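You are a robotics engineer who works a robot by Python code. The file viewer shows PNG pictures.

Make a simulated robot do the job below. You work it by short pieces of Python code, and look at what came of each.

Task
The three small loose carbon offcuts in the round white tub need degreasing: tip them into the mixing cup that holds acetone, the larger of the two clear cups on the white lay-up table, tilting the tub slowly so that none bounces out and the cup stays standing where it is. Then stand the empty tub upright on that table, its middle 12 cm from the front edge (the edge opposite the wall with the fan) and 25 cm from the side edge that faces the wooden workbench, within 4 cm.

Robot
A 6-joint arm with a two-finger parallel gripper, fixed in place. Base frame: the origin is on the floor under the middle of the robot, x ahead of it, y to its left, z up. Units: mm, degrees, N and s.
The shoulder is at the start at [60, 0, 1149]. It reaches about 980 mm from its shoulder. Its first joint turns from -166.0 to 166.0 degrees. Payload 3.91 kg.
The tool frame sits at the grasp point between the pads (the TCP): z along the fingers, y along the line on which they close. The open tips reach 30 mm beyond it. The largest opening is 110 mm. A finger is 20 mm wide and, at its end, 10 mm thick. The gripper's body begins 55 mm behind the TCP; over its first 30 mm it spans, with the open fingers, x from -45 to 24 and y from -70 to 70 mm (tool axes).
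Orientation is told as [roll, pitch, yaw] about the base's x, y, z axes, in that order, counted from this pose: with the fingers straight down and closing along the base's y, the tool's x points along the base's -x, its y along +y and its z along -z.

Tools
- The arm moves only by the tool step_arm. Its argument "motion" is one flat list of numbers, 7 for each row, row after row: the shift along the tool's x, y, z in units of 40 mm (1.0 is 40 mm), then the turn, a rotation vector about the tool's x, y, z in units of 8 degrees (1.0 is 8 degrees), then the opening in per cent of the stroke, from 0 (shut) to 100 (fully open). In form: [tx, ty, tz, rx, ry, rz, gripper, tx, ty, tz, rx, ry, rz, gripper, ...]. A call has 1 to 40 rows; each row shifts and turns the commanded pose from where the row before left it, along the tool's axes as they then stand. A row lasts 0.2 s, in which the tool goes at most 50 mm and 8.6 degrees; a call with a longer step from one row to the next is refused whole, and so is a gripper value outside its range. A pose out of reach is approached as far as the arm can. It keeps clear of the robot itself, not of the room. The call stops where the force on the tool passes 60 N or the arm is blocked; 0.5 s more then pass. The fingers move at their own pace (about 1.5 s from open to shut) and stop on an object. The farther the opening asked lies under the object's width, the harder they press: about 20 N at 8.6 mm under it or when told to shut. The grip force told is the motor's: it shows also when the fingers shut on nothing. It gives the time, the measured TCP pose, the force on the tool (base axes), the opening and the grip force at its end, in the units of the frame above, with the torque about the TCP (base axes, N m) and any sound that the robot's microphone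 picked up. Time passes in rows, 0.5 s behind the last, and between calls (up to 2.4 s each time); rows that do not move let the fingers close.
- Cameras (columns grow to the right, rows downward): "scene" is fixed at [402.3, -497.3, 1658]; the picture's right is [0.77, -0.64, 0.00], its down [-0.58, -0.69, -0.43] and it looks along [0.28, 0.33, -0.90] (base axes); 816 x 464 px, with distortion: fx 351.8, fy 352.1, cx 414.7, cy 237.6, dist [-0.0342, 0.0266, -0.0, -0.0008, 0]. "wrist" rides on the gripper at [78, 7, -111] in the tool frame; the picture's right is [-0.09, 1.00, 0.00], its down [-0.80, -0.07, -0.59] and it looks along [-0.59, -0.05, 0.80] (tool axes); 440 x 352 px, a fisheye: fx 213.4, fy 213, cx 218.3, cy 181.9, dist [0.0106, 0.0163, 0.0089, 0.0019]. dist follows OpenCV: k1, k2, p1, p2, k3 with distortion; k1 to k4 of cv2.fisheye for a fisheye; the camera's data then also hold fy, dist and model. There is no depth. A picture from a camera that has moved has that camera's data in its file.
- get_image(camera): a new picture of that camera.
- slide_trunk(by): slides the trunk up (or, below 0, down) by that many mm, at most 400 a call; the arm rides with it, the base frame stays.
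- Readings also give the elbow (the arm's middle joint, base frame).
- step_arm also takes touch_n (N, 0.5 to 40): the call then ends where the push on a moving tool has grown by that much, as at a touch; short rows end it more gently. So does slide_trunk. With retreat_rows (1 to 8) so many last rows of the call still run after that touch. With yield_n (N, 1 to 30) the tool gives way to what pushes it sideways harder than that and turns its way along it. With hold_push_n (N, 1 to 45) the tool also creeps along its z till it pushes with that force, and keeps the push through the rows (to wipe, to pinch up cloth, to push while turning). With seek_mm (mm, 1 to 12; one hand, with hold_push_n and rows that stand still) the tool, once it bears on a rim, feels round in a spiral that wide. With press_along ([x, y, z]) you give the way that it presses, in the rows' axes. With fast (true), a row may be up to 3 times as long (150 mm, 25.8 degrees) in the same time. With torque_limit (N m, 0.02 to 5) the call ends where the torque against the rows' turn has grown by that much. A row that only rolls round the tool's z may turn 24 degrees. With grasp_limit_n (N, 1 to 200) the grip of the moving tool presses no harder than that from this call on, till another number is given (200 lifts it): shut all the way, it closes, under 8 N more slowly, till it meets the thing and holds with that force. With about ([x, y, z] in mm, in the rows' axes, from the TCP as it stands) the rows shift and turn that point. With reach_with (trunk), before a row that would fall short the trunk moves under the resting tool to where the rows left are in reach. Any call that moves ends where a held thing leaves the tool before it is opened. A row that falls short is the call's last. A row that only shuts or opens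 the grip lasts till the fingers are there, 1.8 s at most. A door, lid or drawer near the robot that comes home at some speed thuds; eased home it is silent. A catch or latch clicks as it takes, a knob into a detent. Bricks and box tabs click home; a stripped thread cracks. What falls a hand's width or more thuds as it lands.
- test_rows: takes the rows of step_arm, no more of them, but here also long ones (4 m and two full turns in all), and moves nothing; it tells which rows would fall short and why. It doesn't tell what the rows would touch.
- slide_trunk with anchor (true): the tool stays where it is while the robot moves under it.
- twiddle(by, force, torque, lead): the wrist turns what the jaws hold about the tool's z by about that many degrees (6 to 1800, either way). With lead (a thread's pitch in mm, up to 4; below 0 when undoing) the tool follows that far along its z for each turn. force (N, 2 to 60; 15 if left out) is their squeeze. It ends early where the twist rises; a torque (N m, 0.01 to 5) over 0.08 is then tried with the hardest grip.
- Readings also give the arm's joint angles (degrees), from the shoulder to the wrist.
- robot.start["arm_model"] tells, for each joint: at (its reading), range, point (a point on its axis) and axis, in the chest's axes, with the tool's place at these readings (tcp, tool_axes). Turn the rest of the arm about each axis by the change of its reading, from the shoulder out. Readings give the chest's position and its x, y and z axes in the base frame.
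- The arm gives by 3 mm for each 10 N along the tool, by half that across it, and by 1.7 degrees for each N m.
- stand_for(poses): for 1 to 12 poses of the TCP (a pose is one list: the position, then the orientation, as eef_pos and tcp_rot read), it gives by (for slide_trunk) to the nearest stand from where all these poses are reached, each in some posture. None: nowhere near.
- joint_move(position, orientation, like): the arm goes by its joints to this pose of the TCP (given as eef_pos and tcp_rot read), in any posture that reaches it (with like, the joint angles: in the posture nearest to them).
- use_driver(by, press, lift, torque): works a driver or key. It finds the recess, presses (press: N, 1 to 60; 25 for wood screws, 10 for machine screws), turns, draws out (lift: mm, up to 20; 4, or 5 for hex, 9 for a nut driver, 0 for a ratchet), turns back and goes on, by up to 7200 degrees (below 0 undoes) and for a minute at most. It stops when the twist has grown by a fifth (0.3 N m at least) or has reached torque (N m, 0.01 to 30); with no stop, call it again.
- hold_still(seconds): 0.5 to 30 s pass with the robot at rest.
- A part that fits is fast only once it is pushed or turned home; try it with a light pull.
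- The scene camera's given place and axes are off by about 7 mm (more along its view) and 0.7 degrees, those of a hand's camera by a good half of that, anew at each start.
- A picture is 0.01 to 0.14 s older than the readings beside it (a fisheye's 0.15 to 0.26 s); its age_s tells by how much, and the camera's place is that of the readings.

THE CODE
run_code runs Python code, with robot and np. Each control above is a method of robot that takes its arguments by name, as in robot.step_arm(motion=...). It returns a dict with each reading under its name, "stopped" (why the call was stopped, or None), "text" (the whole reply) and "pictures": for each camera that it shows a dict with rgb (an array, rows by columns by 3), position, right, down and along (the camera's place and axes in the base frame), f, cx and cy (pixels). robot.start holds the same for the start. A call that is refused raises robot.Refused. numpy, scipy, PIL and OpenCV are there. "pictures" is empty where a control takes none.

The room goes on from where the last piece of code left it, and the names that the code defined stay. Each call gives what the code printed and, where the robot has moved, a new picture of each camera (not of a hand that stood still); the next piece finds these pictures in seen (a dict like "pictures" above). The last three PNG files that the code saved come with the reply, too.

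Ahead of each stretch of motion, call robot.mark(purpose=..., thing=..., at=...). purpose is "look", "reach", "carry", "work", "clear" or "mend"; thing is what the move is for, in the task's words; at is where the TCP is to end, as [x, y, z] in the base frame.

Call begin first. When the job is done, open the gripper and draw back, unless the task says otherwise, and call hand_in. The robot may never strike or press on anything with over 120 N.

Request:
begin()

```text
The code runs in /workdir/runs/start0.
time: 0.0
eef_pos: [318.4, -338.0, 1311.0]
tcp_rot: [0.0, 0.0, 0.1]
ft_force: [-0.5, 0.5, 0.6]
ft_torque: [-0.01, 0.0, -0.02]
gripper_width: 110.0
grasp_force: 0.1
joint angles: [52.8, 2.5, 0.0, 97.9, 0.0, 79.6, -52.7]
elbow: [91.9, -44.0, 1545.5]
trunk travel left (down, up): [-574.0, 36.0]
chest position: [0.2, -0.0, 1147.6]
chest axes: [[1.0, -0.0001, 0.0], [0.0001, 1.0, 0.0], [0.0, 0.0, 1.0]]
at 0 s; pictures: scene, wrist
```

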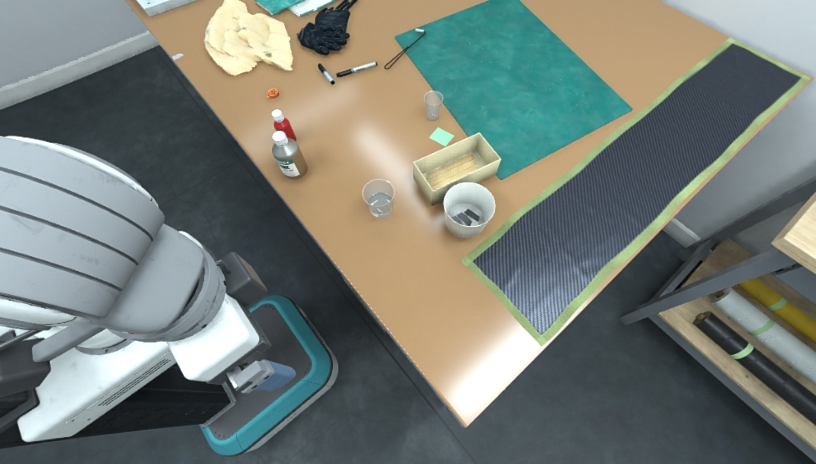

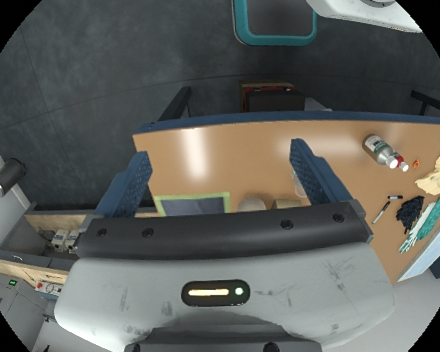

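```python
import cv2, json
from PIL import Image
s=robot.start
for k,v in s.items():
    if k not in('pictures',): print(k, v)
for c,p in s['pictures'].items():
    print(c,{k:v for k,v in p.items() if k!='rgb'})
sc=s['pictures']['scene']['rgb']; wr=s['pictures']['wrist']['rgb']
Image.fromarray(sc).resize((1632,928),Image.LANCZOS).save('scene.png')
Image.fromarray(sc[70:270,330:550]).resize((1320,1200),Image.LANCZOS).save('crop.png')
Image.fromarray(wr).resize((1320,1056),Image.LANCZOS).save('wrist.png')
```

```text
stopped None
text time: 0.0
eef_pos: [318.4, -338.0, 1311.0]
tcp_rot: [0.0, 0.0, 0.1]
ft_force: [-0.5, 0.5, 0.6]
ft_torque: [-0.01, 0.0, -0.02]
gripper_width: 110.0
grasp_force: 0.1
joint angles: [52.8, 2.5, 0.0, 97.9, 0.0, 79.6, -52.7]
elbow: [91.9, -44.0, 1545.5]
trunk travel left (down, up): [-574.0, 36.0]
chest position: [0.2, -0.0, 1147.6]
chest axes: [[1.0, -0.0001, 0.0], [0.0001, 1.0, 0.0], [0.0, 0.0, 1.0]]
time 0.0
eef_pos [318.4, -338.0, 1311.0]
tcp_rot [0.0, 0.0, 0.1]
ft_force [-0.5, 0.5, 0.6]
ft_torque [-0.01, 0.0, -0.02]
gripper_width 110.0
grasp_force 0.1
joint angles [52.8, 2.5, 0.0, 97.9, 0.0, 79.6, -52.7]
elbow [91.9, -44.0, 1545.5]
trunk travel left (down, up) [-574.0, 36.0]
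chest position [0.2, -0.0, 1147.6]
chest axes [[1.0, -0.0001, 0.0], [0.0001, 1.0, 0.0], [0.0, 0.0, 1.0]]
arm_model {'at': [52.75, 2.47, 0.0, 97.93, -0.01, 79.6, -52.74], 'range': [[-164.0, 164.0], [-84.0, 118.0], [0.0, 0.0], [2.0, 147.0], [-164.0, 164.0], [-115.0, 115.0], [-172.0, 172.0]], 'point': [[60.0, 0.0, -159.8], [60.0, 0.0, 0.2], [63.1, -4.1, 120.0], [93.2, -43.8, 398.2], [167.9, -141.9, 414.0], [317.6, -338.9, 368.6], [317.6, -338.9, 298.6]], 'axis': [[0.0, 0.0, -1.0], [0.796, 0.6053, 0.0], [0.0, 0.0, 0.0], [0.796, 0.6053, 0.0], [0.5953, -0.7829, -0.1805], [0.796, 0.6053, -0.0001], [-0.0001, -0.0001, -1.0]], 'slides': [False, False, False, False, False, False, False], 'tcp': [317.6, -338.9, 163.6], 'tool_axes': [[-1.0, 0.0001, 0.0001], [0.0001, 1.0, -0.0001], [-0.0001, -0.0001, -1.0]]}
scene {'position': array([ 402.3, -497.3, 1658. ]), 'right': array([ 0.7654, -0.6436,  0.    ]), 'down': array([-0.5819, -0.692 , -0.4274]), 'along': array([ 0.2751,  0.3271, -0.9041]), 'f': 351.8, 'cx': 414.7, 'cy': 237.6, 'fy': 352.1, 'dist': array([-0.0342,  0.0266, -0.    , -0.0008,  0.    ]), 'model': 'radial', 'age_s': 0.088}
wrist {'position': array([ 241.6, -331.1, 1423.4]), 'right': array([0.0891, 0.996 , 0.0018]), 'down': array([ 0.8007, -0.0727,  0.5946]), 'along': array([ 0.5924, -0.0515, -0.8041]), 'f': 213.4, 'cx': 218.3, 'cy': 181.9, 'fy': 213.0, 'dist': array([0.0106, 0.0163, 0.0089, 0.0019]), 'model': 'fisheye', 'age_s': 0.19}
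at 0 s; pictures: scene.png, crop.png, wrist.png
```

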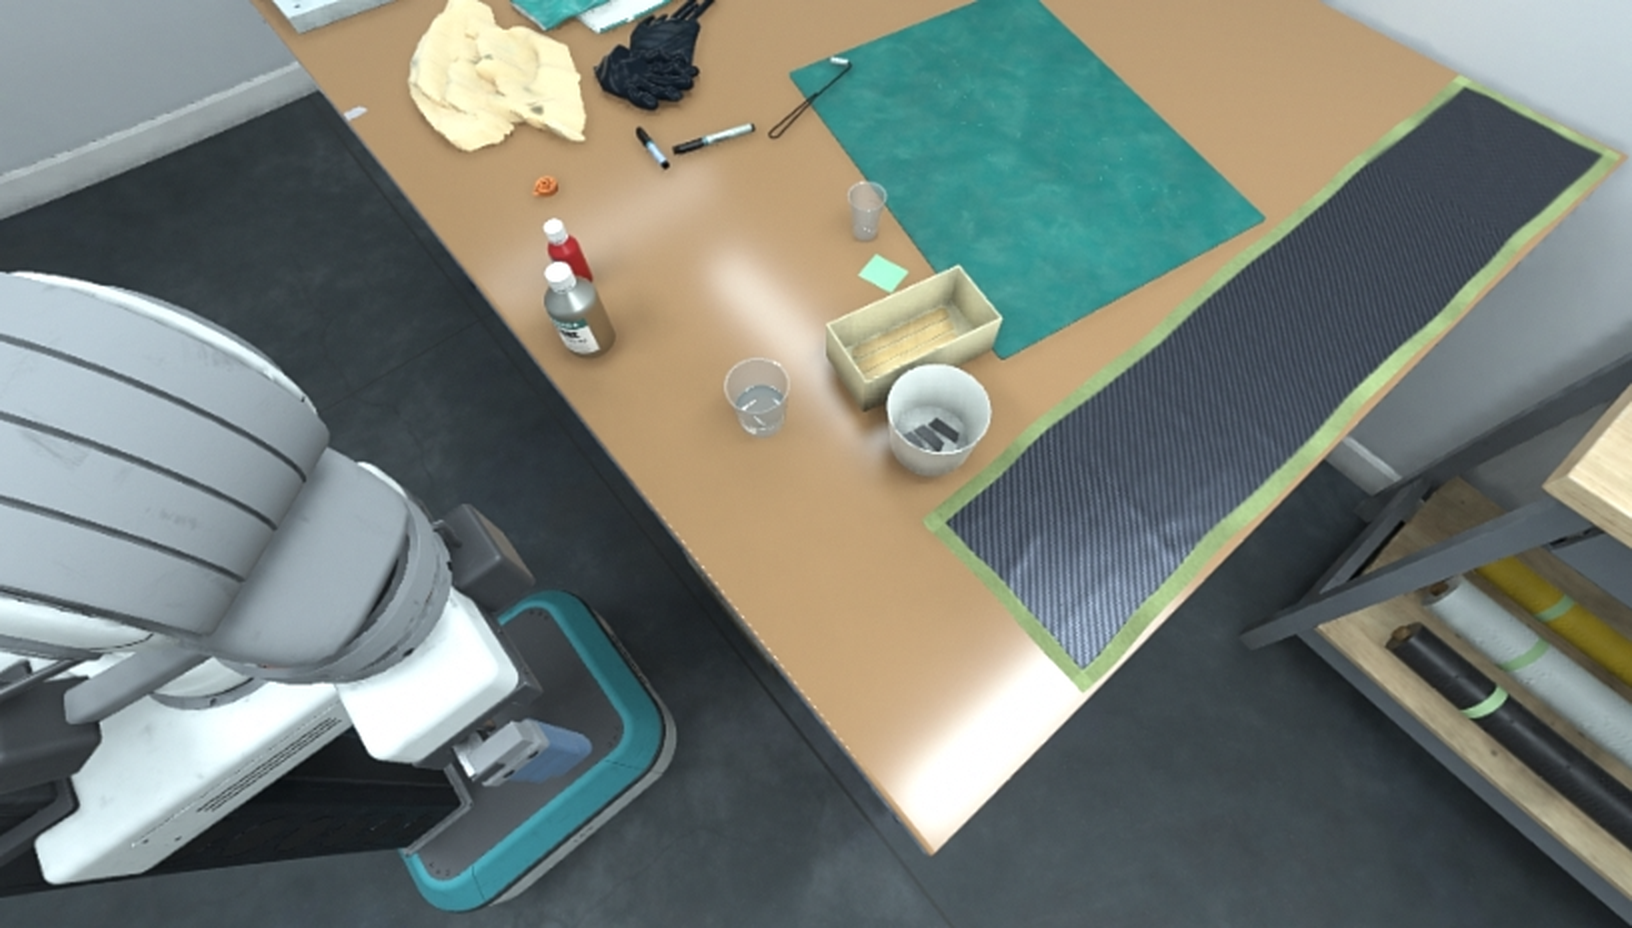

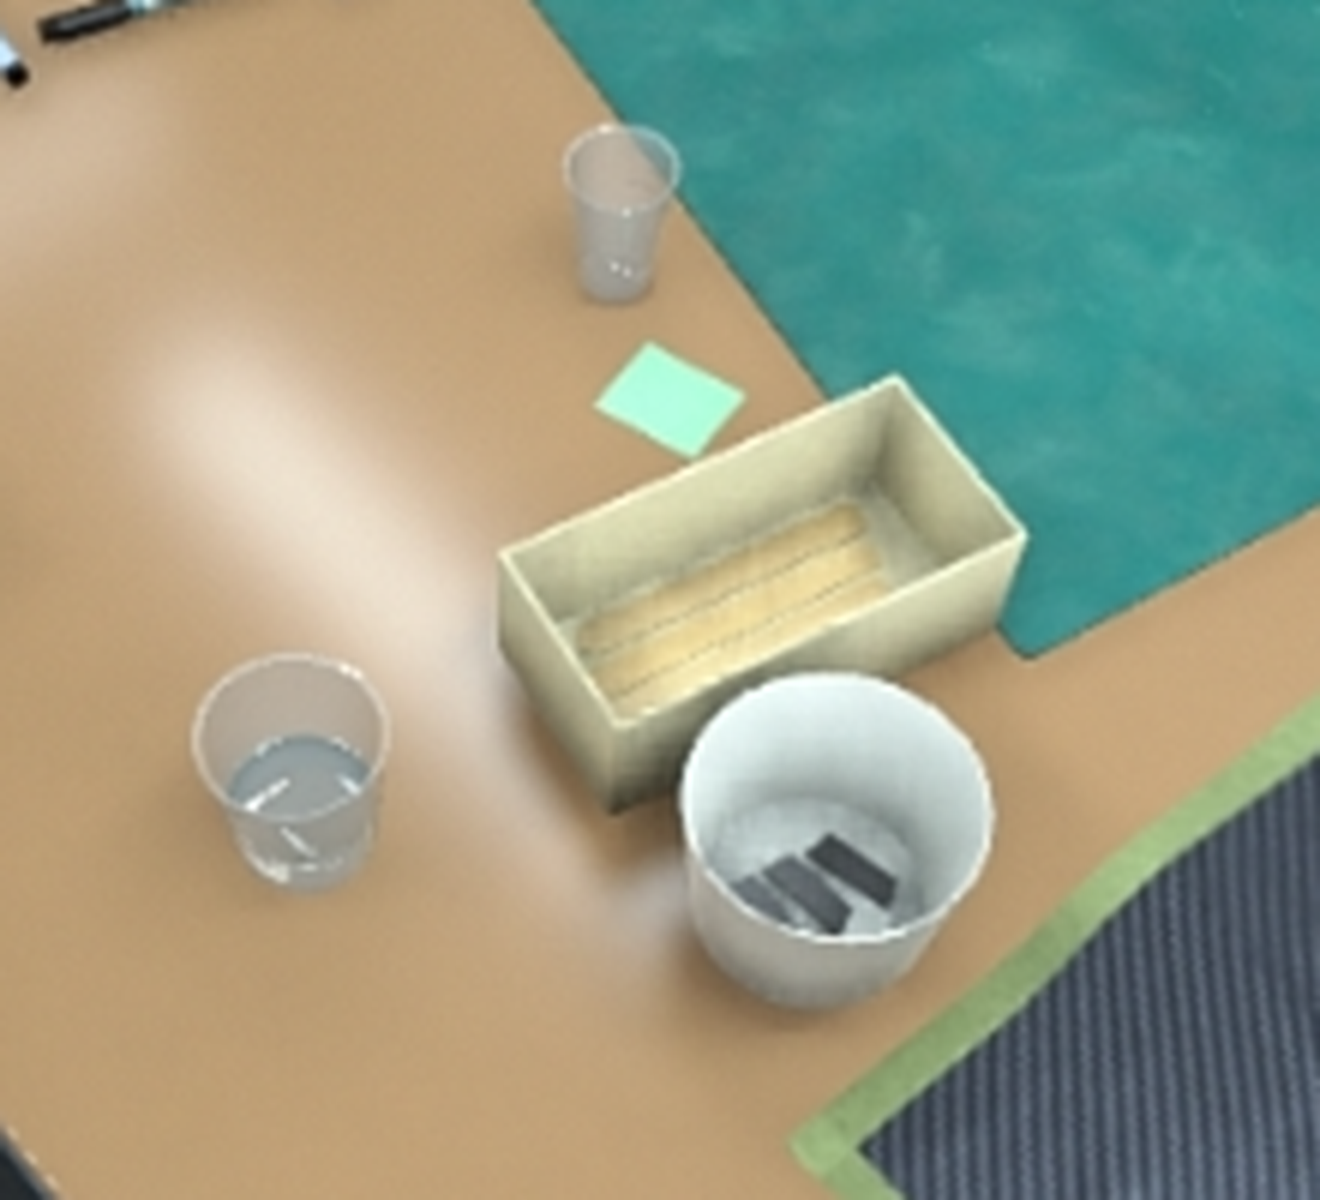

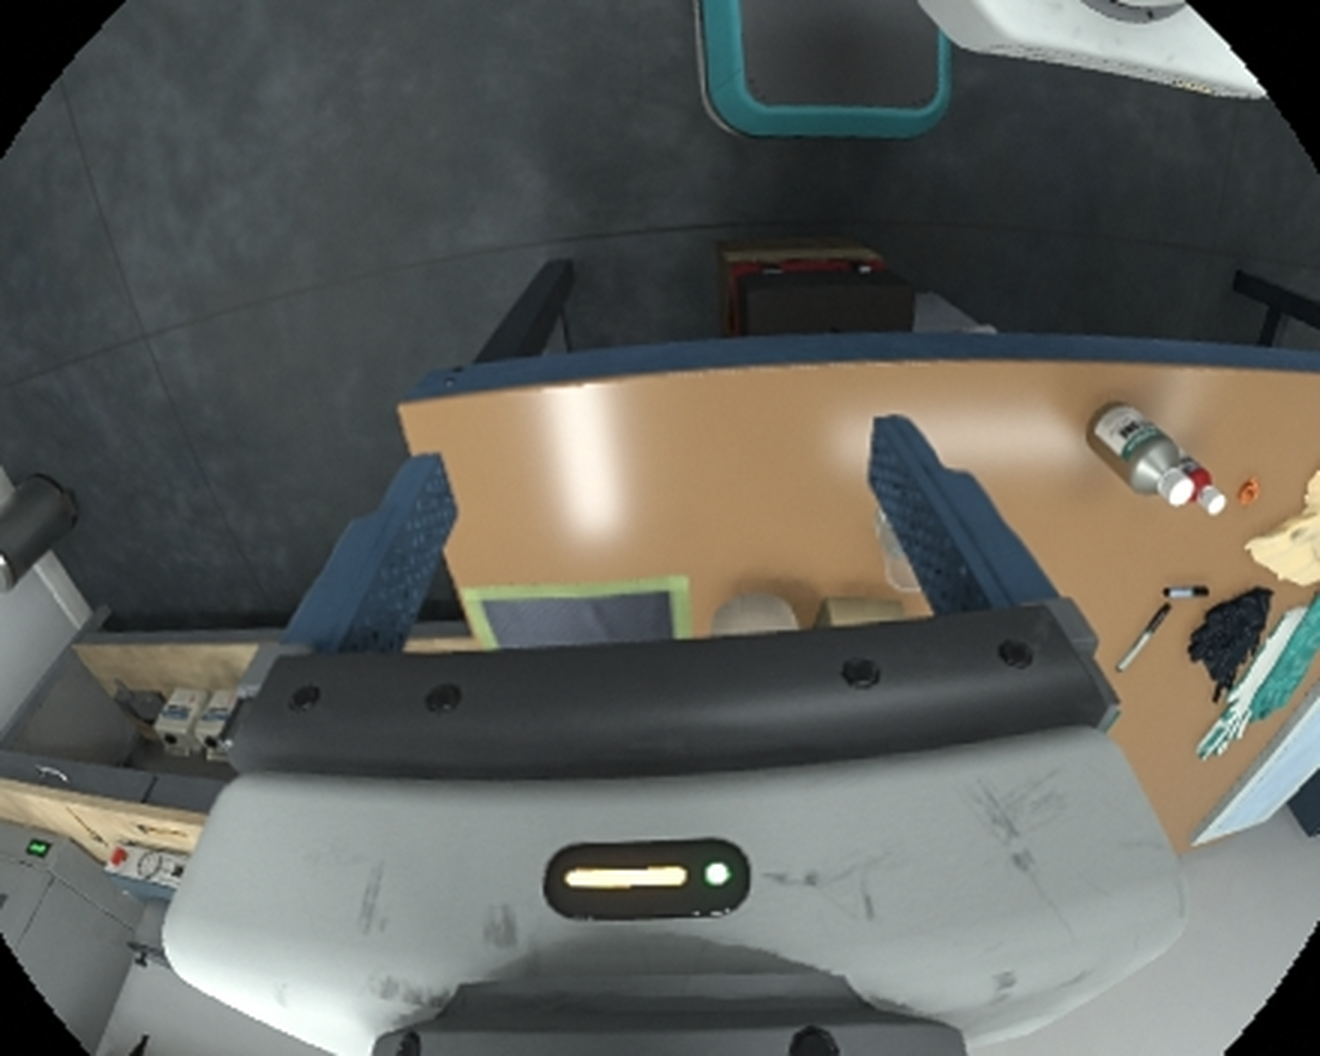

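```python
from scipy.spatial.transform import Rotation as Rot
from scipy.optimize import least_squares
def Kof(p): return np.array([[p['f'],0,p['cx']],[0,p['fy'],p['cy']],[0,0,1.]])
def Rof(p):
    M=np.array([p['right'],p['down'],p['along']]).T
    u,_,vt=np.linalg.svd(M); return u@vt
def ray(p,uv):
    uv=np.array(uv,float).reshape(-1,1,2)
    if p['model']=='fisheye': n=cv2.fisheye.undistortPoints(uv,Kof(p),np.array(p['dist'],float).reshape(4,1))
    else: n=cv2.undistortPoints(uv,Kof(p),np.array(p['dist'],float))
    n=n.reshape(-1,2); d=np.c_[n,np.ones(len(n))]@Rof(p).T
    return d/np.linalg.norm(d,axis=1)[:,None]
def proj(p,X):
    X=np.array(X,float).reshape(-1,3); c=(X-p['position'])@Rof(p)
    if p['model']=='fisheye':
        r=np.hypot(c[:,0],c[:,1]); th=np.arctan2(r,c[:,2]); k=p['dist']
        td=th*(1+k[0]*th**2+k[1]*th**4+k[2]*th**6+k[3]*th**8)
        return np.c_[p['f']*td*c[:,0]/r+p['cx'],p['fy']*td*c[:,1]/r+p['cy']]
    return cv2.projectPoints(c,np.zeros(3),np.zeros(3),Kof(p),np.array(p['dist'],float))[0].reshape(-1,2)
def onz(p,uv,z):
    d=ray(p,uv); t=(z-p['position'][2])/d[:,2]; return p['position']+d*t[:,None]
def tri(obs):
    A=np.zeros((3,3));b=np.zeros(3)
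    for p,uv in obs:
        d=ray(p,uv)[0];M=np.eye(3)-np.outer(d,d);A+=M;b+=M@p['position']
    X=np.linalg.solve(A,b)
    return X,[np.round(proj(p,X)[0]-uv,1) for p,uv in obs]
S0=s['pictures']['scene'];W0=s['pictures']['wrist']
def crop(p,x0,y0,x1,y1,k,name,pts=None,grid=10):
    im=cv2.resize(np.ascontiguousarray(p['rgb'][y0:y1,x0:x1]),None,fx=k,fy=k,interpolation=cv2.INTER_CUBIC)
    if grid:
        for x in range((x0//grid+1)*grid,x1,grid):
            X=int((x-x0+.5)*k);cv2.line(im,(X,0),(X,8),(255,0,0),1);cv2.putText(im,str(x),(X-12,20),0,.35,(255,0,0),1)
        for y in range((y0//grid+1)*grid,y1,grid):
            Y=int((y-y0+.5)*k);cv2.line(im,(0,Y),(8,Y),(255,0,0),1);cv2.putText(im,str(y),(10,Y+4),0,.35,(255,0,0),1)
    if pts is not None:
        for u,v in pts:
            if np.isfinite(u) and abs(u)<5000 and abs(v)<5000: cv2.circle(im,(int(round((u-x0+.5)*k-.5)),int(round((v-y0+.5)*k-.5))),1,(255,0,255),-1)
    Image.fromarray(im).save(name)
f2=lambda x,y:((x+.5)/2-.5,(y+.5)/2-.5)
f3=lambda x,y:((x+.5)/3-.5,(y+.5)/3-.5)
np.set_printoptions(precision=1,suppress=True)
for n,a,b in [('corner',(932,854),(398,406)),('tapeL',(923,522),(689,576)),('tapeR',(1085,692),(463,590)),('orange',(545,186),(1249,491)),('cap',(558,271),(1180,489)),('redcap',(553,227),(1215,503)),('penend',(754,127),(1120,668)),('pen2',(675,150),(1167,606))]:
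    print(n,tri([(S0,f2(*a)),(W0,f3(*b))]))
crop(W0,120,110,340,230,6,'a.png')
crop(S0,440,240,580,440,6,'b.png')
```

```text
corner (array([ 450.3, -594.9,  885. ]), [array([-0.1,  0.8]), array([0.4, 0.3])])
tapeL (array([ 684.3, -333.5,  880.8]), [array([-0. , -0.1]), array([-0., -0.])])
tapeR (array([ 681.5, -589.4,  883.6]), [array([0.1, 0.6]), array([0.3, 0.2])])
orange (array([620.8, 434.7, 881.4]), [array([0.8, 0.7]), array([0.7, 0.1])])
cap (array([ 526.1,  150. , 1007. ]), [array([1., 1.]), array([1. , 0.2])])
redcap (array([563.2, 242.4, 982.4]), [array([0.9, 0.9]), array([0.8, 0.1])])
penend (array([947.2, 339.4, 876.5]), [array([0.3, 0.5]), array([0.3, 0.1])])
pen2 (array([816.3, 369.7, 881.9]), [array([0.7, 0.9]), array([0.7, 0.2])])
at 0 s; pictures: a.png, b.png
```

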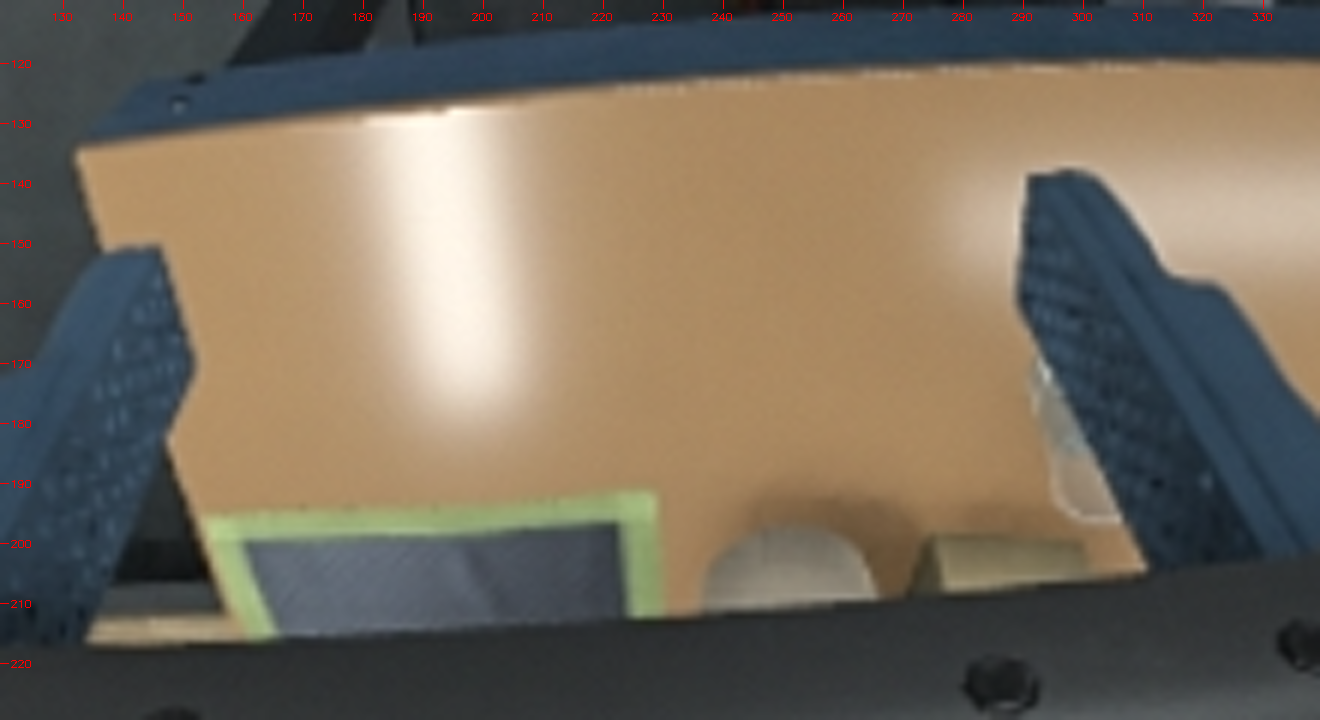

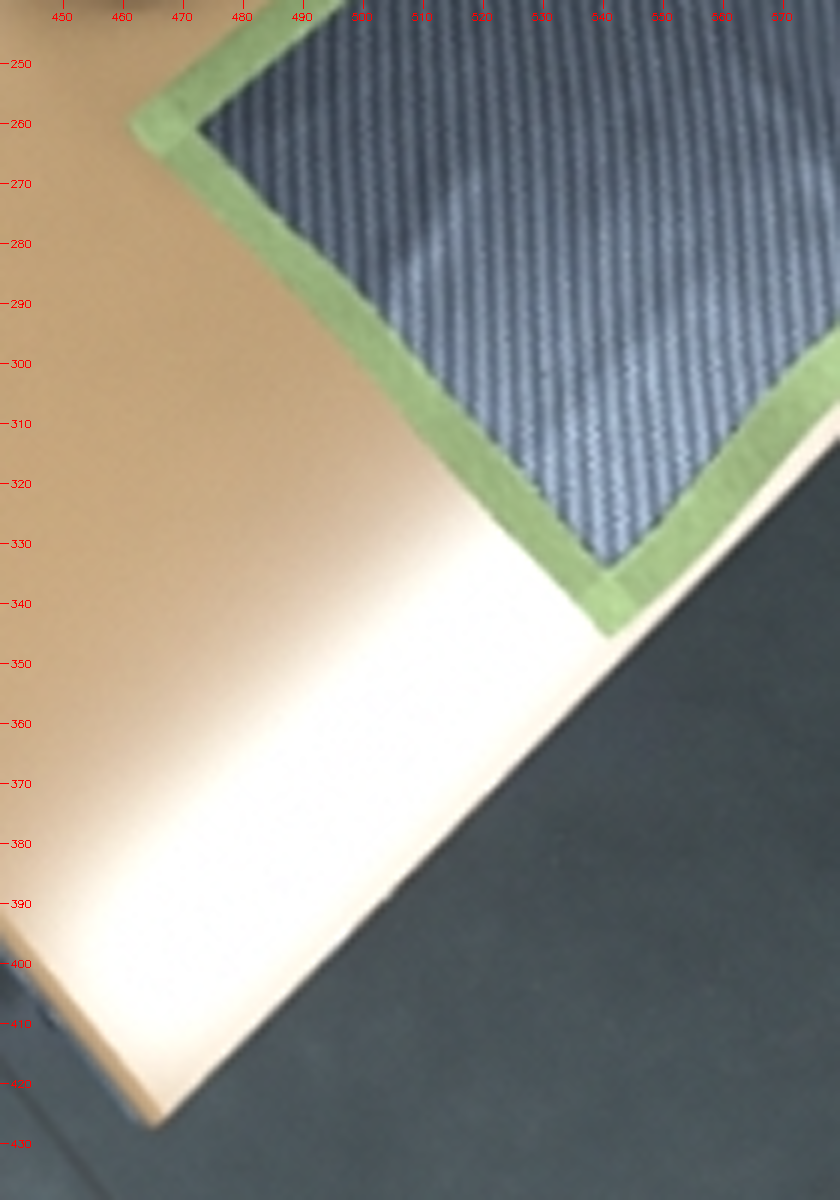

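```python
ims=[robot.get_image(camera='scene')['pictures']['scene'] for i in range(4)]
SA=dict(ims[0]);SA['rgb']=np.mean([i['rgb'] for i in ims],0).astype(np.uint8)
crop(SA,430,170,510,250,14,'a.png',grid=5)
crop(SA,350,170,410,230,18,'b.png',grid=5)
ZT=880
print('front edge',onz(SA,[f2(932,854),f2(700,563),f2(500,318),f2(345,117),f2(252,2)],ZT))
print('side',onz(SA,[f2(932,854),f2(1200,582),f2(1400,381),f2(1626,156)],ZT))
```

```text
front edge [[ 451.7 -594.7  880. ]
 [ 452.2 -204.6  880. ]
 [ 445.8  260.5  880. ]
 [ 450.3  787.9  880. ]
 [ 450.  1175.7  880. ]]
side [[ 451.7 -594.7  880. ]
 [ 878.2 -593.6  880. ]
 [1306.  -595.7  880. ]
 [1933.9 -590.8  880. ]]
at 0 s; pictures: a.png, b.png
```

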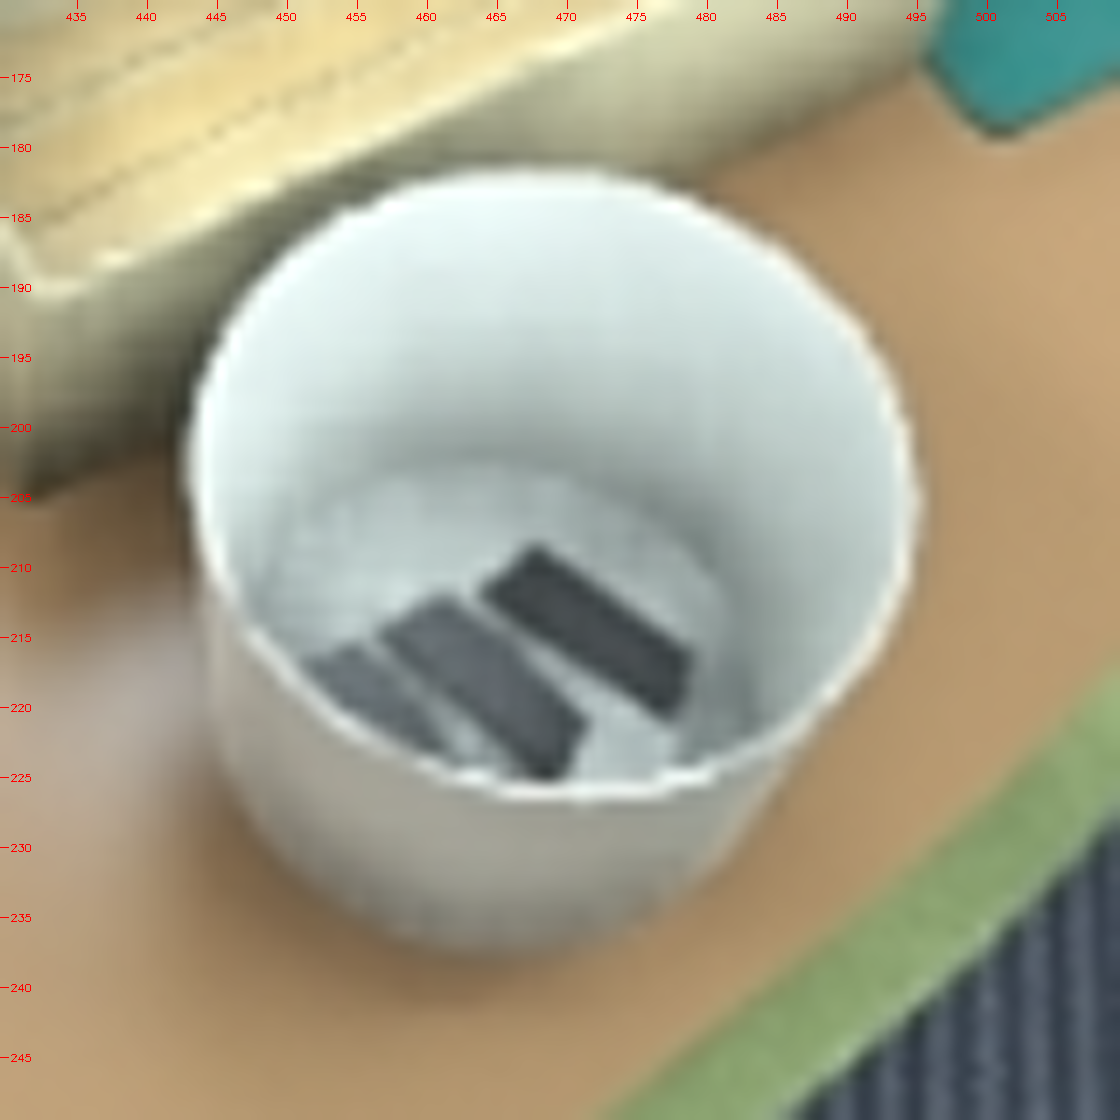

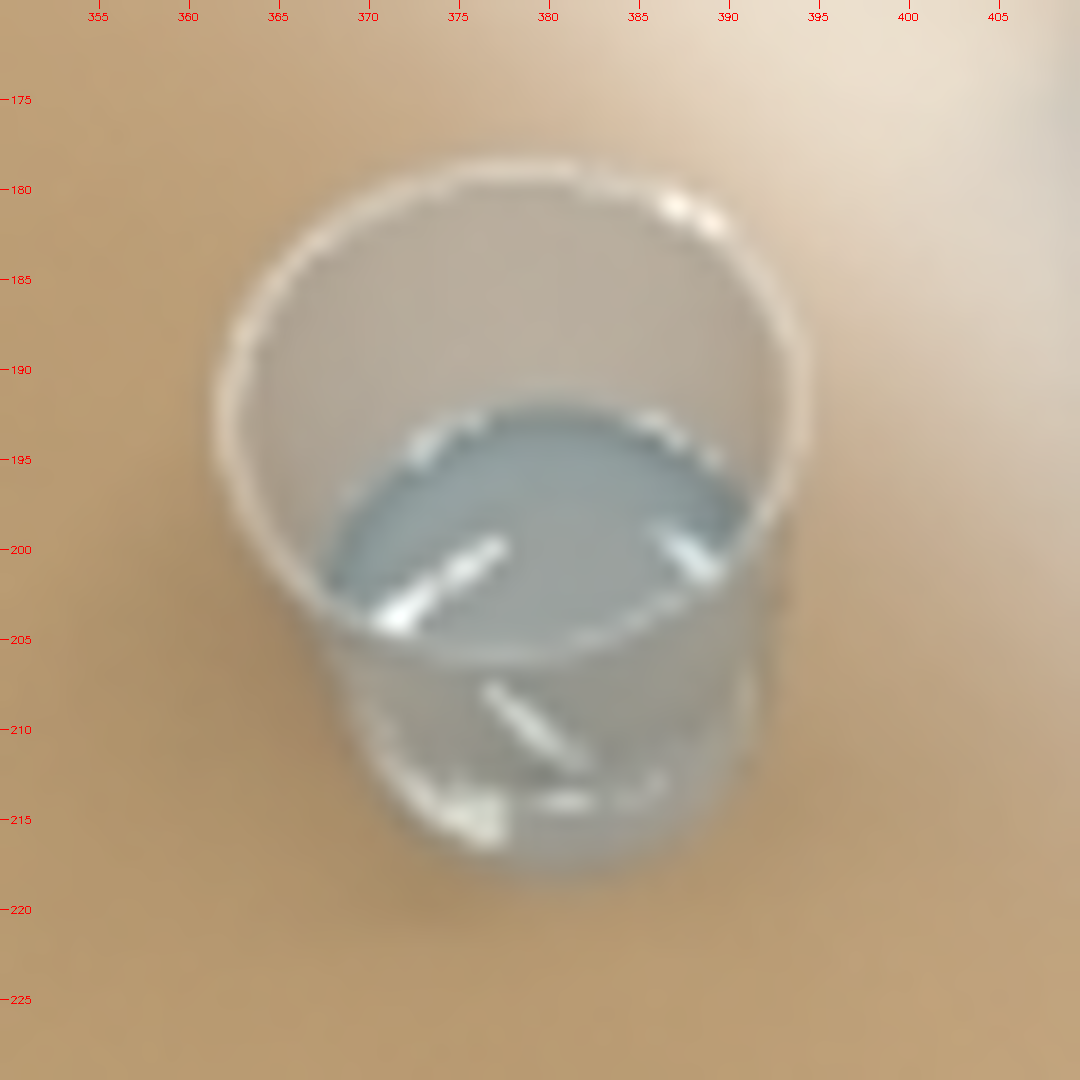

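```python
def cv(pts,x0,y0,k): return (np.array(pts,float)+.5)/k-.5+[x0,y0]
tub_rim=cv([(187,460),(215,340),(300,240),(420,180),(540,168),(660,185),(780,245),(870,340),(920,490),(895,610),(820,715),(700,783),(570,802),(440,780),(320,715),(225,600)],430,170,14)
tub_base=cv([(230,790),(290,880),(380,938),(490,960),(600,942),(690,890)],430,170,14)
cup_rim=cv([(215,410),(245,300),(330,220),(430,172),(520,160),(630,175),(725,220),(790,300),(812,390),(785,500),(715,585),(610,645),(500,665),(390,645),(300,595),(235,505)],350,170,18)
cup_base=cv([(375,785),(450,855),(560,885),(660,860),(735,790)],350,170,18)
def fitcone(p,rim,base,ZT):
    def res(v):
        x,y,h,R,r=v
        return np.r_[np.linalg.norm(onz(p,rim,ZT+h)[:,:2]-[x,y],axis=1)-R,np.linalg.norm(onz(p,base,ZT)[:,:2]-[x,y],axis=1)-r]
    c=onz(p,rim,ZT+80).mean(0)
    o=least_squares(res,[c[0],c[1],80,50,40]);return o.x,np.abs(o.fun).max()
print(fitcone(SA,tub_rim,tub_base,880));print(fitcone(SA,cup_rim,cup_base,880))
def circ(x,y,z,r,n=72):
    a=np.linspace(0,2*np.pi,n,endpoint=False);return np.c_[x+r*np.cos(a),y+r*np.sin(a),np.full(n,z)]
T=fitcone(SA,tub_rim,tub_base,880)[0];C=fitcone(SA,cup_rim,cup_base,880)[0]
def cone(T,ZT=880): return np.r_[circ(T[0],T[1],ZT+T[2],T[3]),circ(T[0],T[1],ZT,T[4])]
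P=np.r_[cone(T),cone(C)]
crop(SA,350,120,520,250,8,'a.png',proj(SA,P))
crop(W0,220,150,330,230,10,'b.png',proj(W0,P))
print('offcuts',onz(SA,cv([(478,595),(537,542),(698,660),(678,725),(378,635),(445,592),(590,720),(555,790)],430,170,14),884))
b=cv([(502,553),(895,374),(1027,535),(615,727)],330,70,6)
print('box bottom',onz(SA,cv([(612,815),(503,650),(1000,625)],330,70,6),880))
for h in (60,70,80):print(h,onz(SA,b,880+h))
```

```text
(array([ 764.1, -260.1,   84.7,   60. ,   48.4]), np.float64(0.6455621152556432))
(array([625.6, -97.9,  77.5,  38.9,  28.9]), np.float64(0.6742427467780487))
offcuts [[ 778.3 -242.2  884. ]
 [ 794.  -241.1  884. ]
 [ 799.3 -277.3  884. ]
 [ 787.3 -284.4  884. ]
 [ 758.8 -236.7  884. ]
 [ 774.1 -238.   884. ]
 [ 776.  -273.6  884. ]
 [ 761.5 -279.7  884. ]]
box bottom [[ 730.6 -174.   880. ]
 [ 749.4  -79.2  880. ]
 [ 928.6 -211.8  880. ]]
60 [[ 753.8  -73.7  940. ]
 [ 949.1 -110.2  940. ]
 [ 930.  -208.9  940. ]
 [ 733.2 -169.   940. ]]
70 [[ 748.9  -79.6  950. ]
 [ 941.5 -115.6  950. ]
 [ 922.7 -212.9  950. ]
 [ 728.6 -173.5  950. ]]
80 [[ 744.   -85.5  960. ]
 [ 933.9 -121.   960. ]
 [ 915.3 -216.9  960. ]
 [ 724.  -178.1  960. ]]
at 0 s; pictures: a.png, b.png
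```

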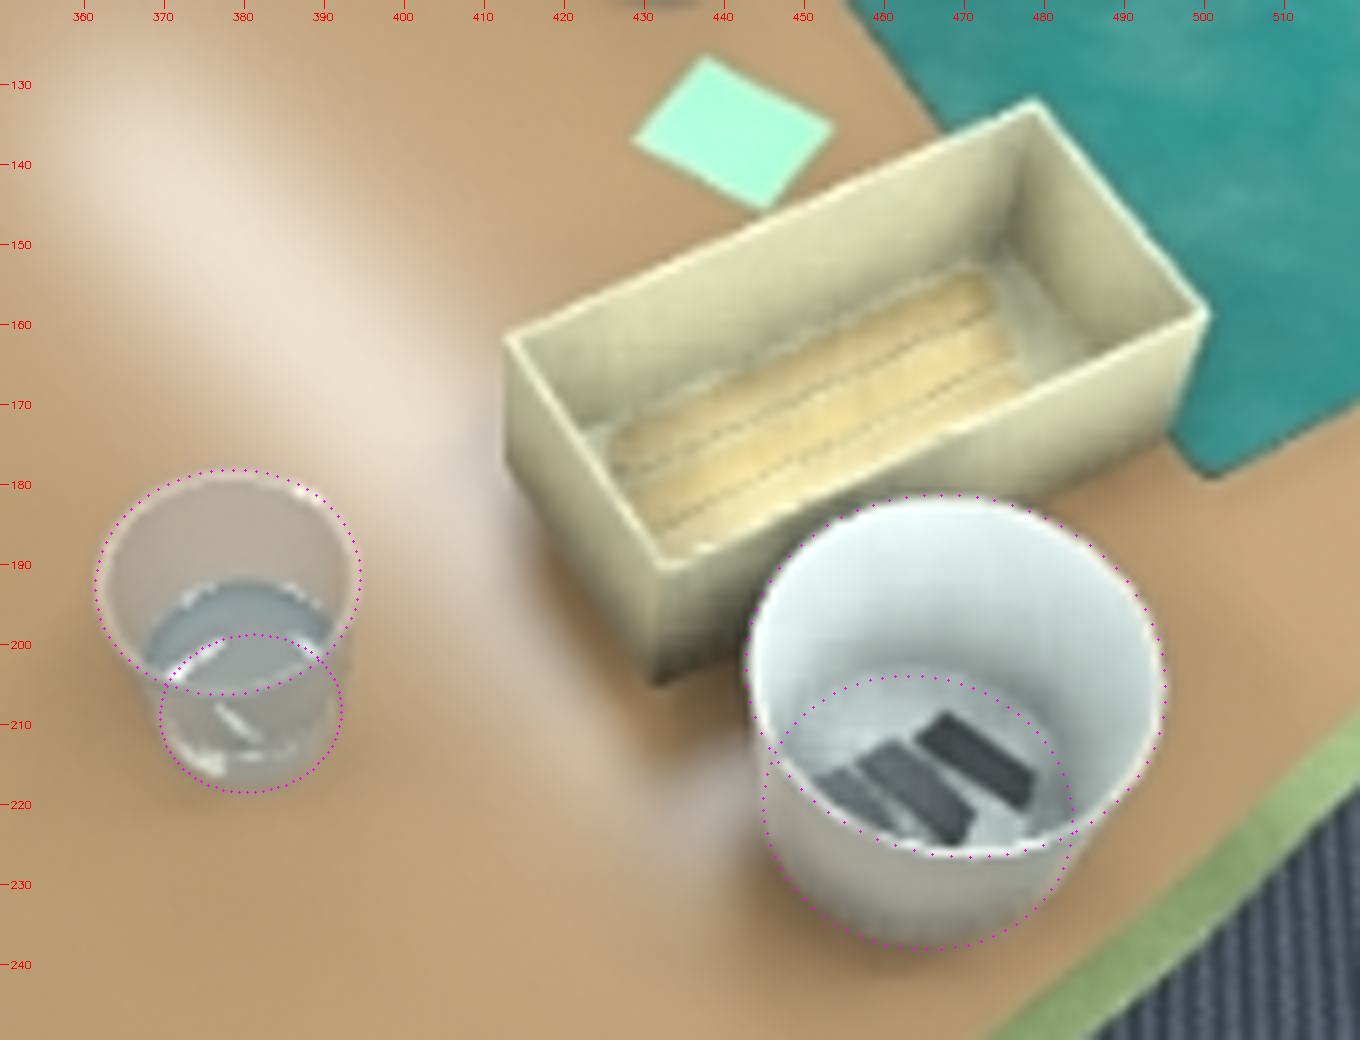

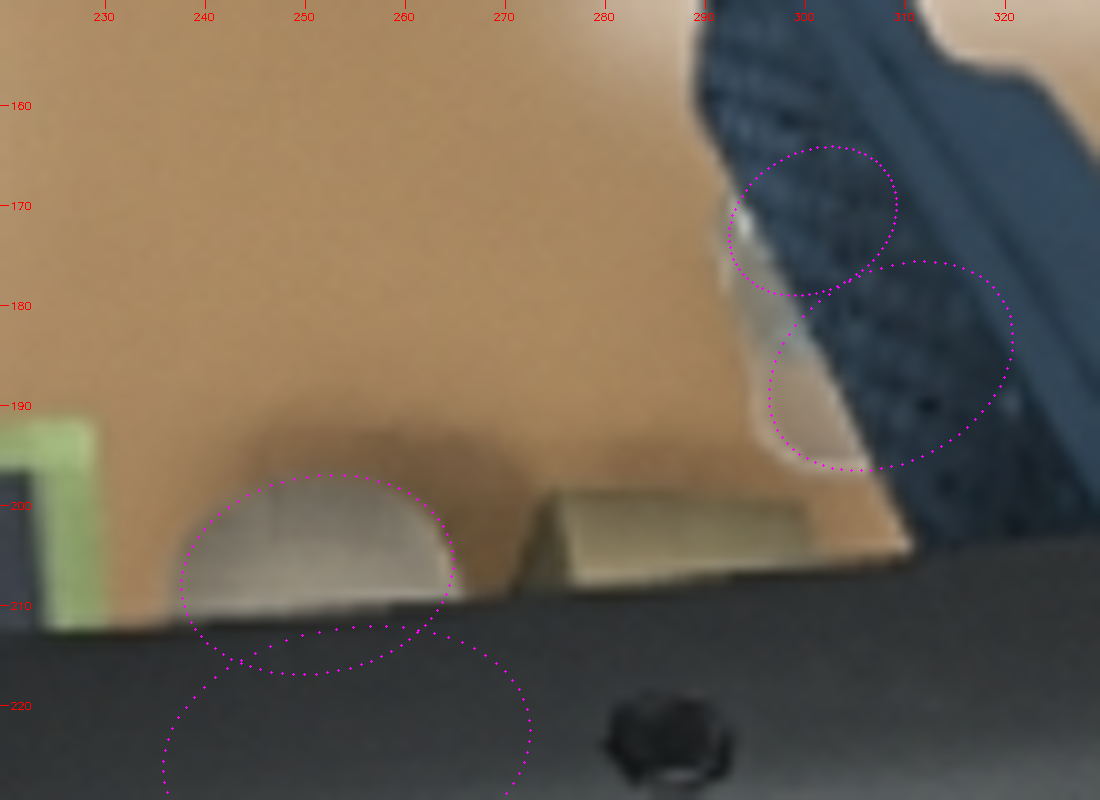

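```python
AM=s['arm_model'];R0=np.diag([-1.,1,-1]);CH=np.array(s['chest position'])
def R_of(rpy): return Rot.from_euler('xyz',rpy,degrees=True).as_matrix()@R0
def rpy_of(R): return Rot.from_matrix(R@R0.T).as_euler('xyz',degrees=True)
def rv(ax,deg):
    ax=np.array(ax,float);return Rot.from_rotvec(ax/np.linalg.norm(ax)*np.radians(deg)).as_matrix()
JI=[0,1,3,4,5,6]
def fk(q,ch=CH):
    R=np.eye(3);t=np.zeros(3);pts=[]
    for k,i in enumerate(JI):
        p=np.array(AM['point'][i]);pts.append(R@p+t+ch)
        Ri=rv(AM['axis'][i],q[k]-AM['at'][i]);t=R@(p-Ri@p)+t;R=R@Ri
    return R@np.array(AM['tcp'])+t+ch,R@np.array(AM['tool_axes']).T,np.array(pts)
LO=np.array([AM['range'][i][0] for i in JI]);HI=np.array([AM['range'][i][1] for i in JI])
def ik(p,R,q0,ch=CH):
    def res(q):
        a,b,_=fk(q,ch);return np.r_[a-p,200*Rot.from_matrix(b@R.T).as_rotvec()]
    o=least_squares(res,np.clip(q0,LO+.01,HI-.01),bounds=(LO,HI),max_nfev=40);return o.x,np.linalg.norm(o.fun)
q0=np.array([AM['at'][i] for i in JI]);ez=np.array([0,0,1.])
def az(a): return np.array([np.cos(np.radians(a)),np.sin(np.radians(a)),0])
def grasp(T,phi,al,depth=8,ZT=880):
    n=az(phi);t=az(phi+90);tap=np.arctan2(T[3]-T[4],T[2])
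    dn=-(np.cos(tap)*ez+np.sin(tap)*n);nn=np.cos(tap)*n-np.sin(tap)*ez
    a=np.radians(al);z=np.cos(a)*dn+np.sin(a)*t;y=-nn;x=np.cross(y,z)
    mid=((-depth*np.tan(a)-10/np.cos(a))+(30*np.sin(a)+10*np.cos(a)))/2
    p=np.array([T[0],T[1],ZT+T[2]])+n*(T[3]-3)+dn*depth-t*mid
    return p,np.c_[x,y,z]
def box(x,y,z): return np.array([[a,b,c] for a in np.linspace(*x,4) for b in np.linspace(*y,7) for c in np.linspace(*z,3)])
HAND=np.r_[box((-45,24),(-70,70),(-85,-55)),box((-45,35),(-100,100),(-140,-85)),box((40,108),(-25,40),(-145,-90)),box((-45,45),(-45,45),(-255,-140))]
def study(phi,al,psi,wa,ths=(0,30,60,90,110,125,140)):
    pg,Rg=grasp(T,phi,al);q,e=ik(pg,Rg,q0)
    print('phi,al,psi,wa',phi,al,psi,wa,'grasp',pg,q,round(e,1),'minz',round((HAND@Rg.T+pg)[:,2].min()-880))
    d=az(phi+psi);lip=np.array([T[0],T[1],880+T[2]])+d*T[3];l=Rg.T@(lip-pg)
    for th in ths:
        R=rv(az(wa+90),th)@rv(ez,wa-phi-psi)@Rg
        L=np.array([C[0],C[1],880+C[2]+10+max(0,85*np.cos(np.radians(th+8)))])-az(wa)*15
        p=L-R@l;q,e=ik(p,R,q);H=HAND@R.T+p
        dc=np.hypot(np.maximum(0,np.linalg.norm(H[:,:2]-C[:2],axis=1)-39),np.maximum(0,H[:,2]-957)).min()
        J=fk(q)[2]
        print('  ',th,p,q,round(e,1),'minz',round(H[:,2].min()-880),'cup',round(dc),'wrist',J[4])
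for a in [(-90,40,135,45),(-90,40,135,70),(-90,40,135,90),(-75,40,125,70),(-75,45,120,80)]: study(*a)
```

```text
phi,al,psi,wa -90 40 135 45 grasp [ 760.5 -316.   956.8] [ 30.7  57.8  73.6  60.3  28.7 -77.2] 0.0 minz 73
   0 [ 569.  -206.9 1043.7] [  31.2   26.   121.3   91.2   25.  -112.1] 0.0 minz 160 cup 146 wrist [ 437.2 -228.2 1199.3]
   30 [ 575.9 -200.  1078.7] [  17.    22.2  114.8  149.7  -21.  -172. ] 18.1 minz 226 cup 159 wrist [ 505.8 -136.4 1258.7]
   60 [ 600.2 -175.7 1083.8] [   6.7   31.5   99.4  137.6  -53.9 -168.8] 0.0 minz 208 cup 131 wrist [ 602.   -63.4 1255.3]
   90 [ 635.6 -140.3 1069.6] [  -2.3   48.1   81.9  126.9  -83.7 -170.6] 0.0 minz 143 cup 73 wrist [ 690.4   24.9 1177.8]
   110 [ 660.6 -115.3 1066.1] [  -6.3   58.6   72.3  117.8 -100.1 -172. ] 18.9 minz 106 cup 55 wrist [ 721.5   72.8 1109.7]
   125 [ 678.   -97.9 1055.7] [  -8.1   65.5   68.5  110.2 -109.2 -172. ] 42.2 minz 76 cup 44 wrist [ 725.5   95.2 1049.8]
   140 [ 692.9  -83.  1039.2] [  -9.2   70.6   68.1  102.5 -115.  -172. ] 68.6 minz 34 cup 39 wrist [714.  105.6 991.5]
phi,al,psi,wa -90 40 135 70 grasp [ 760.5 -316.   956.8] [ 30.7  57.8  73.6  60.3  28.7 -77.2] 0.0 minz 73
   0 [ 620.4 -220.6 1043.7] [  33.3   35.7  102.6   62.1   42.9 -103.5] 0.0 minz 160 cup 146 wrist [ 509.9 -295.7 1199.3]
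   30 [ 623.7 -211.5 1078.7] [ 22.4  28.  103.3  11.9  26.9 -60.3] 0.0 minz 226 cup 159 wrist [ 544.8 -199.8 1267.5]
   60 [ 635.5 -179.1 1083.8] [  8.2  30.3 101.6 -47.3  39.   -7.3] 0.0 minz 208 cup 131 wrist [ 589.6  -76.7 1255.3]
   90 [ 652.6 -132.1 1069.6] [ -4.1  41.5  95.4 -68.6  65.7   7.1] 0.0 minz 143 cup 73 wrist [ 632.4   40.8 1177.9]
   110 [ 664.7  -98.9 1066.1] [ -9.6  50.7  88.9 -76.2  83.7   6.1] 0.0 minz 106 cup 55 wrist [ 654.   100.  1114.7]
   125 [ 673.1  -75.7 1055.7] [-12.1  58.6  83.6 -82.4  96.    3.2] 0.0 minz 76 cup 44 wrist [ 664.5  129.1 1055.1]
   140 [ 680.3  -56.  1039.2] [-13.2  66.8  78.2 -90.  107.2  -1.4] 0.0 minz 34 cup 39 wrist [669.5 142.7 989.6]
phi,al,psi,wa -90 40 135 90 grasp [ 760.5 -316.   956.8] [ 30.7  57.8  73.6  60.3  28.7 -77.2] 0.0 minz 73
   0 [ 662.6 -215.  1043.7] [  31.7   44.5   85.2   49.6   58.6 -103.9] 0.0 minz 160 cup 146 wrist [ 584.5 -323.3 1199.3]
   30 [ 662.6 -205.3 1078.7] [ 22.9  33.4  93.8  22.1  35.7 -87.3] 0.0 minz 226 cup 159 wrist [ 584.5 -221.3 1267.5]
   60 [ 662.6 -170.8 1083.8] [  9.8  29.9 102.2 -44.9  27.2 -27.2] 0.0 minz 208 cup 131 wrist [ 584.5  -90.2 1255.3]
   90 [ 662.6 -120.9 1069.6] [ -3.8  36.5 105.6 -85.4  51.7   9.5] 0.0 minz 143 cup 73 wrist [ 584.5   34.7 1177.9]
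   110 [ 662.6  -85.5 1066.1] [-10.6  44.1 104.  -93.2  71.8  13.6] 0.0 minz 106 cup 55 wrist [ 584.5   97.8 1114.7]
   125 [ 662.6  -60.9 1055.7] [-13.8  51.6 101.2 -97.7  86.2  13.7] 0.0 minz 76 cup 44 wrist [ 584.5  128.7 1055.1]
   140 [ 662.6  -39.8 1039.2] [ -15.3   59.9   97.3 -102.7   99.9   11.9] 0.0 minz 34 cup 39 wrist [584.5 143.1 989.6]
phi,al,psi,wa -75 40 125 70 grasp [ 775.1 -315.   956.8] [ 31.9  63.3  61.7  52.6  42.9 -80.3] 0.0 minz 73
   0 [ 629.1 -216.3 1043.7] [  33.2   38.6   96.9   55.9   50.1 -104.9] 0.0 minz 160 cup 149 wrist [ 533.4 -309.4 1199.3]
   30 [ 632.1 -208.1 1075.1] [ 22.7  31.   97.6  13.9  36.  -69.6] 0.0 minz 229 cup 163 wrist [ 568.5 -212.9 1269.9]
   60 [ 643.  -178.1 1077.7] [  9.   33.   96.  -36.4  43.9 -25. ] 0.0 minz 209 cup 132 wrist [ 613.9  -88.1 1259.5]
   90 [ 658.9 -134.4 1062.5] [ -3.   43.8  89.8 -61.   67.8  -6.9] 0.0 minz 149 cup 74 wrist [ 657.5   31.6 1182.7]
   110 [ 670.2 -103.4 1059.5] [ -8.5  52.9  83.  -70.3  85.4  -5.8] 0.0 minz 112 cup 56 wrist [ 679.6   92.4 1119.2]
   125 [ 678.   -81.9 1049.9] [-11.   60.8  77.4 -77.4  97.7  -7.6] 0.0 minz 82 cup 45 wrist [ 690.6  122.5 1059.1]
   140 [ 684.8  -63.4 1034.6] [-12.2  69.1  71.7 -85.7 108.8 -11.4] 0.0 minz 40 cup 40 wrist [695.9 137.  992.7]
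phi,al,psi,wa -75 45 120 80 grasp [ 775.6 -314.9  956.8] [ 32.6  62.9  64.8  62.4  41.5 -89.5] 0.0 minz 61
   0 [ 653.5 -210.1 1043.7] [  32.9   45.2   86.    53.3   62.9 -111.4] 0.0 minz 148 cup 147 wrist [ 575.4 -333.8 1187.3]
   30 [ 654.9 -202.1 1072.9] [ 24.   35.2  90.9  23.9  43.8 -91.1] 0.0 minz 228 cup 163 wrist [ 592.4 -237.2 1265. ]
   60 [ 660.2 -172.2 1073.9] [ 10.9  33.3  94.9 -26.1  38.2 -47.5] 0.0 minz 213 cup 136 wrist [ 615.4 -106.8 1262.9]
   90 [ 667.8 -128.7 1058.1] [ -2.2  40.6  94.1 -62.4  56.8 -15.7] 0.0 minz 154 cup 79 wrist [ 638.2   22.4 1193.5]
   110 [ 673.3  -97.6 1055.4] [ -8.7  48.3  90.3 -73.6  74.5  -9.7] 0.0 minz 122 cup 61 wrist [ 650.2   90.5 1133.5]
   125 [ 677.1  -76.  1046.3] [-11.9  55.6  86.3 -80.3  87.4  -8.6] 0.0 minz 91 cup 50 wrist [ 656.4  125.9 1074.8]
   140 [ 680.4  -57.5 1031.8] [-13.6  63.7  81.6 -87.3  99.7  -9.7] 0.0 minz 53 cup 44 wrist [ 659.8  145.2 1008.8]
at 0 s; pictures: none, as the robot has not moved
```

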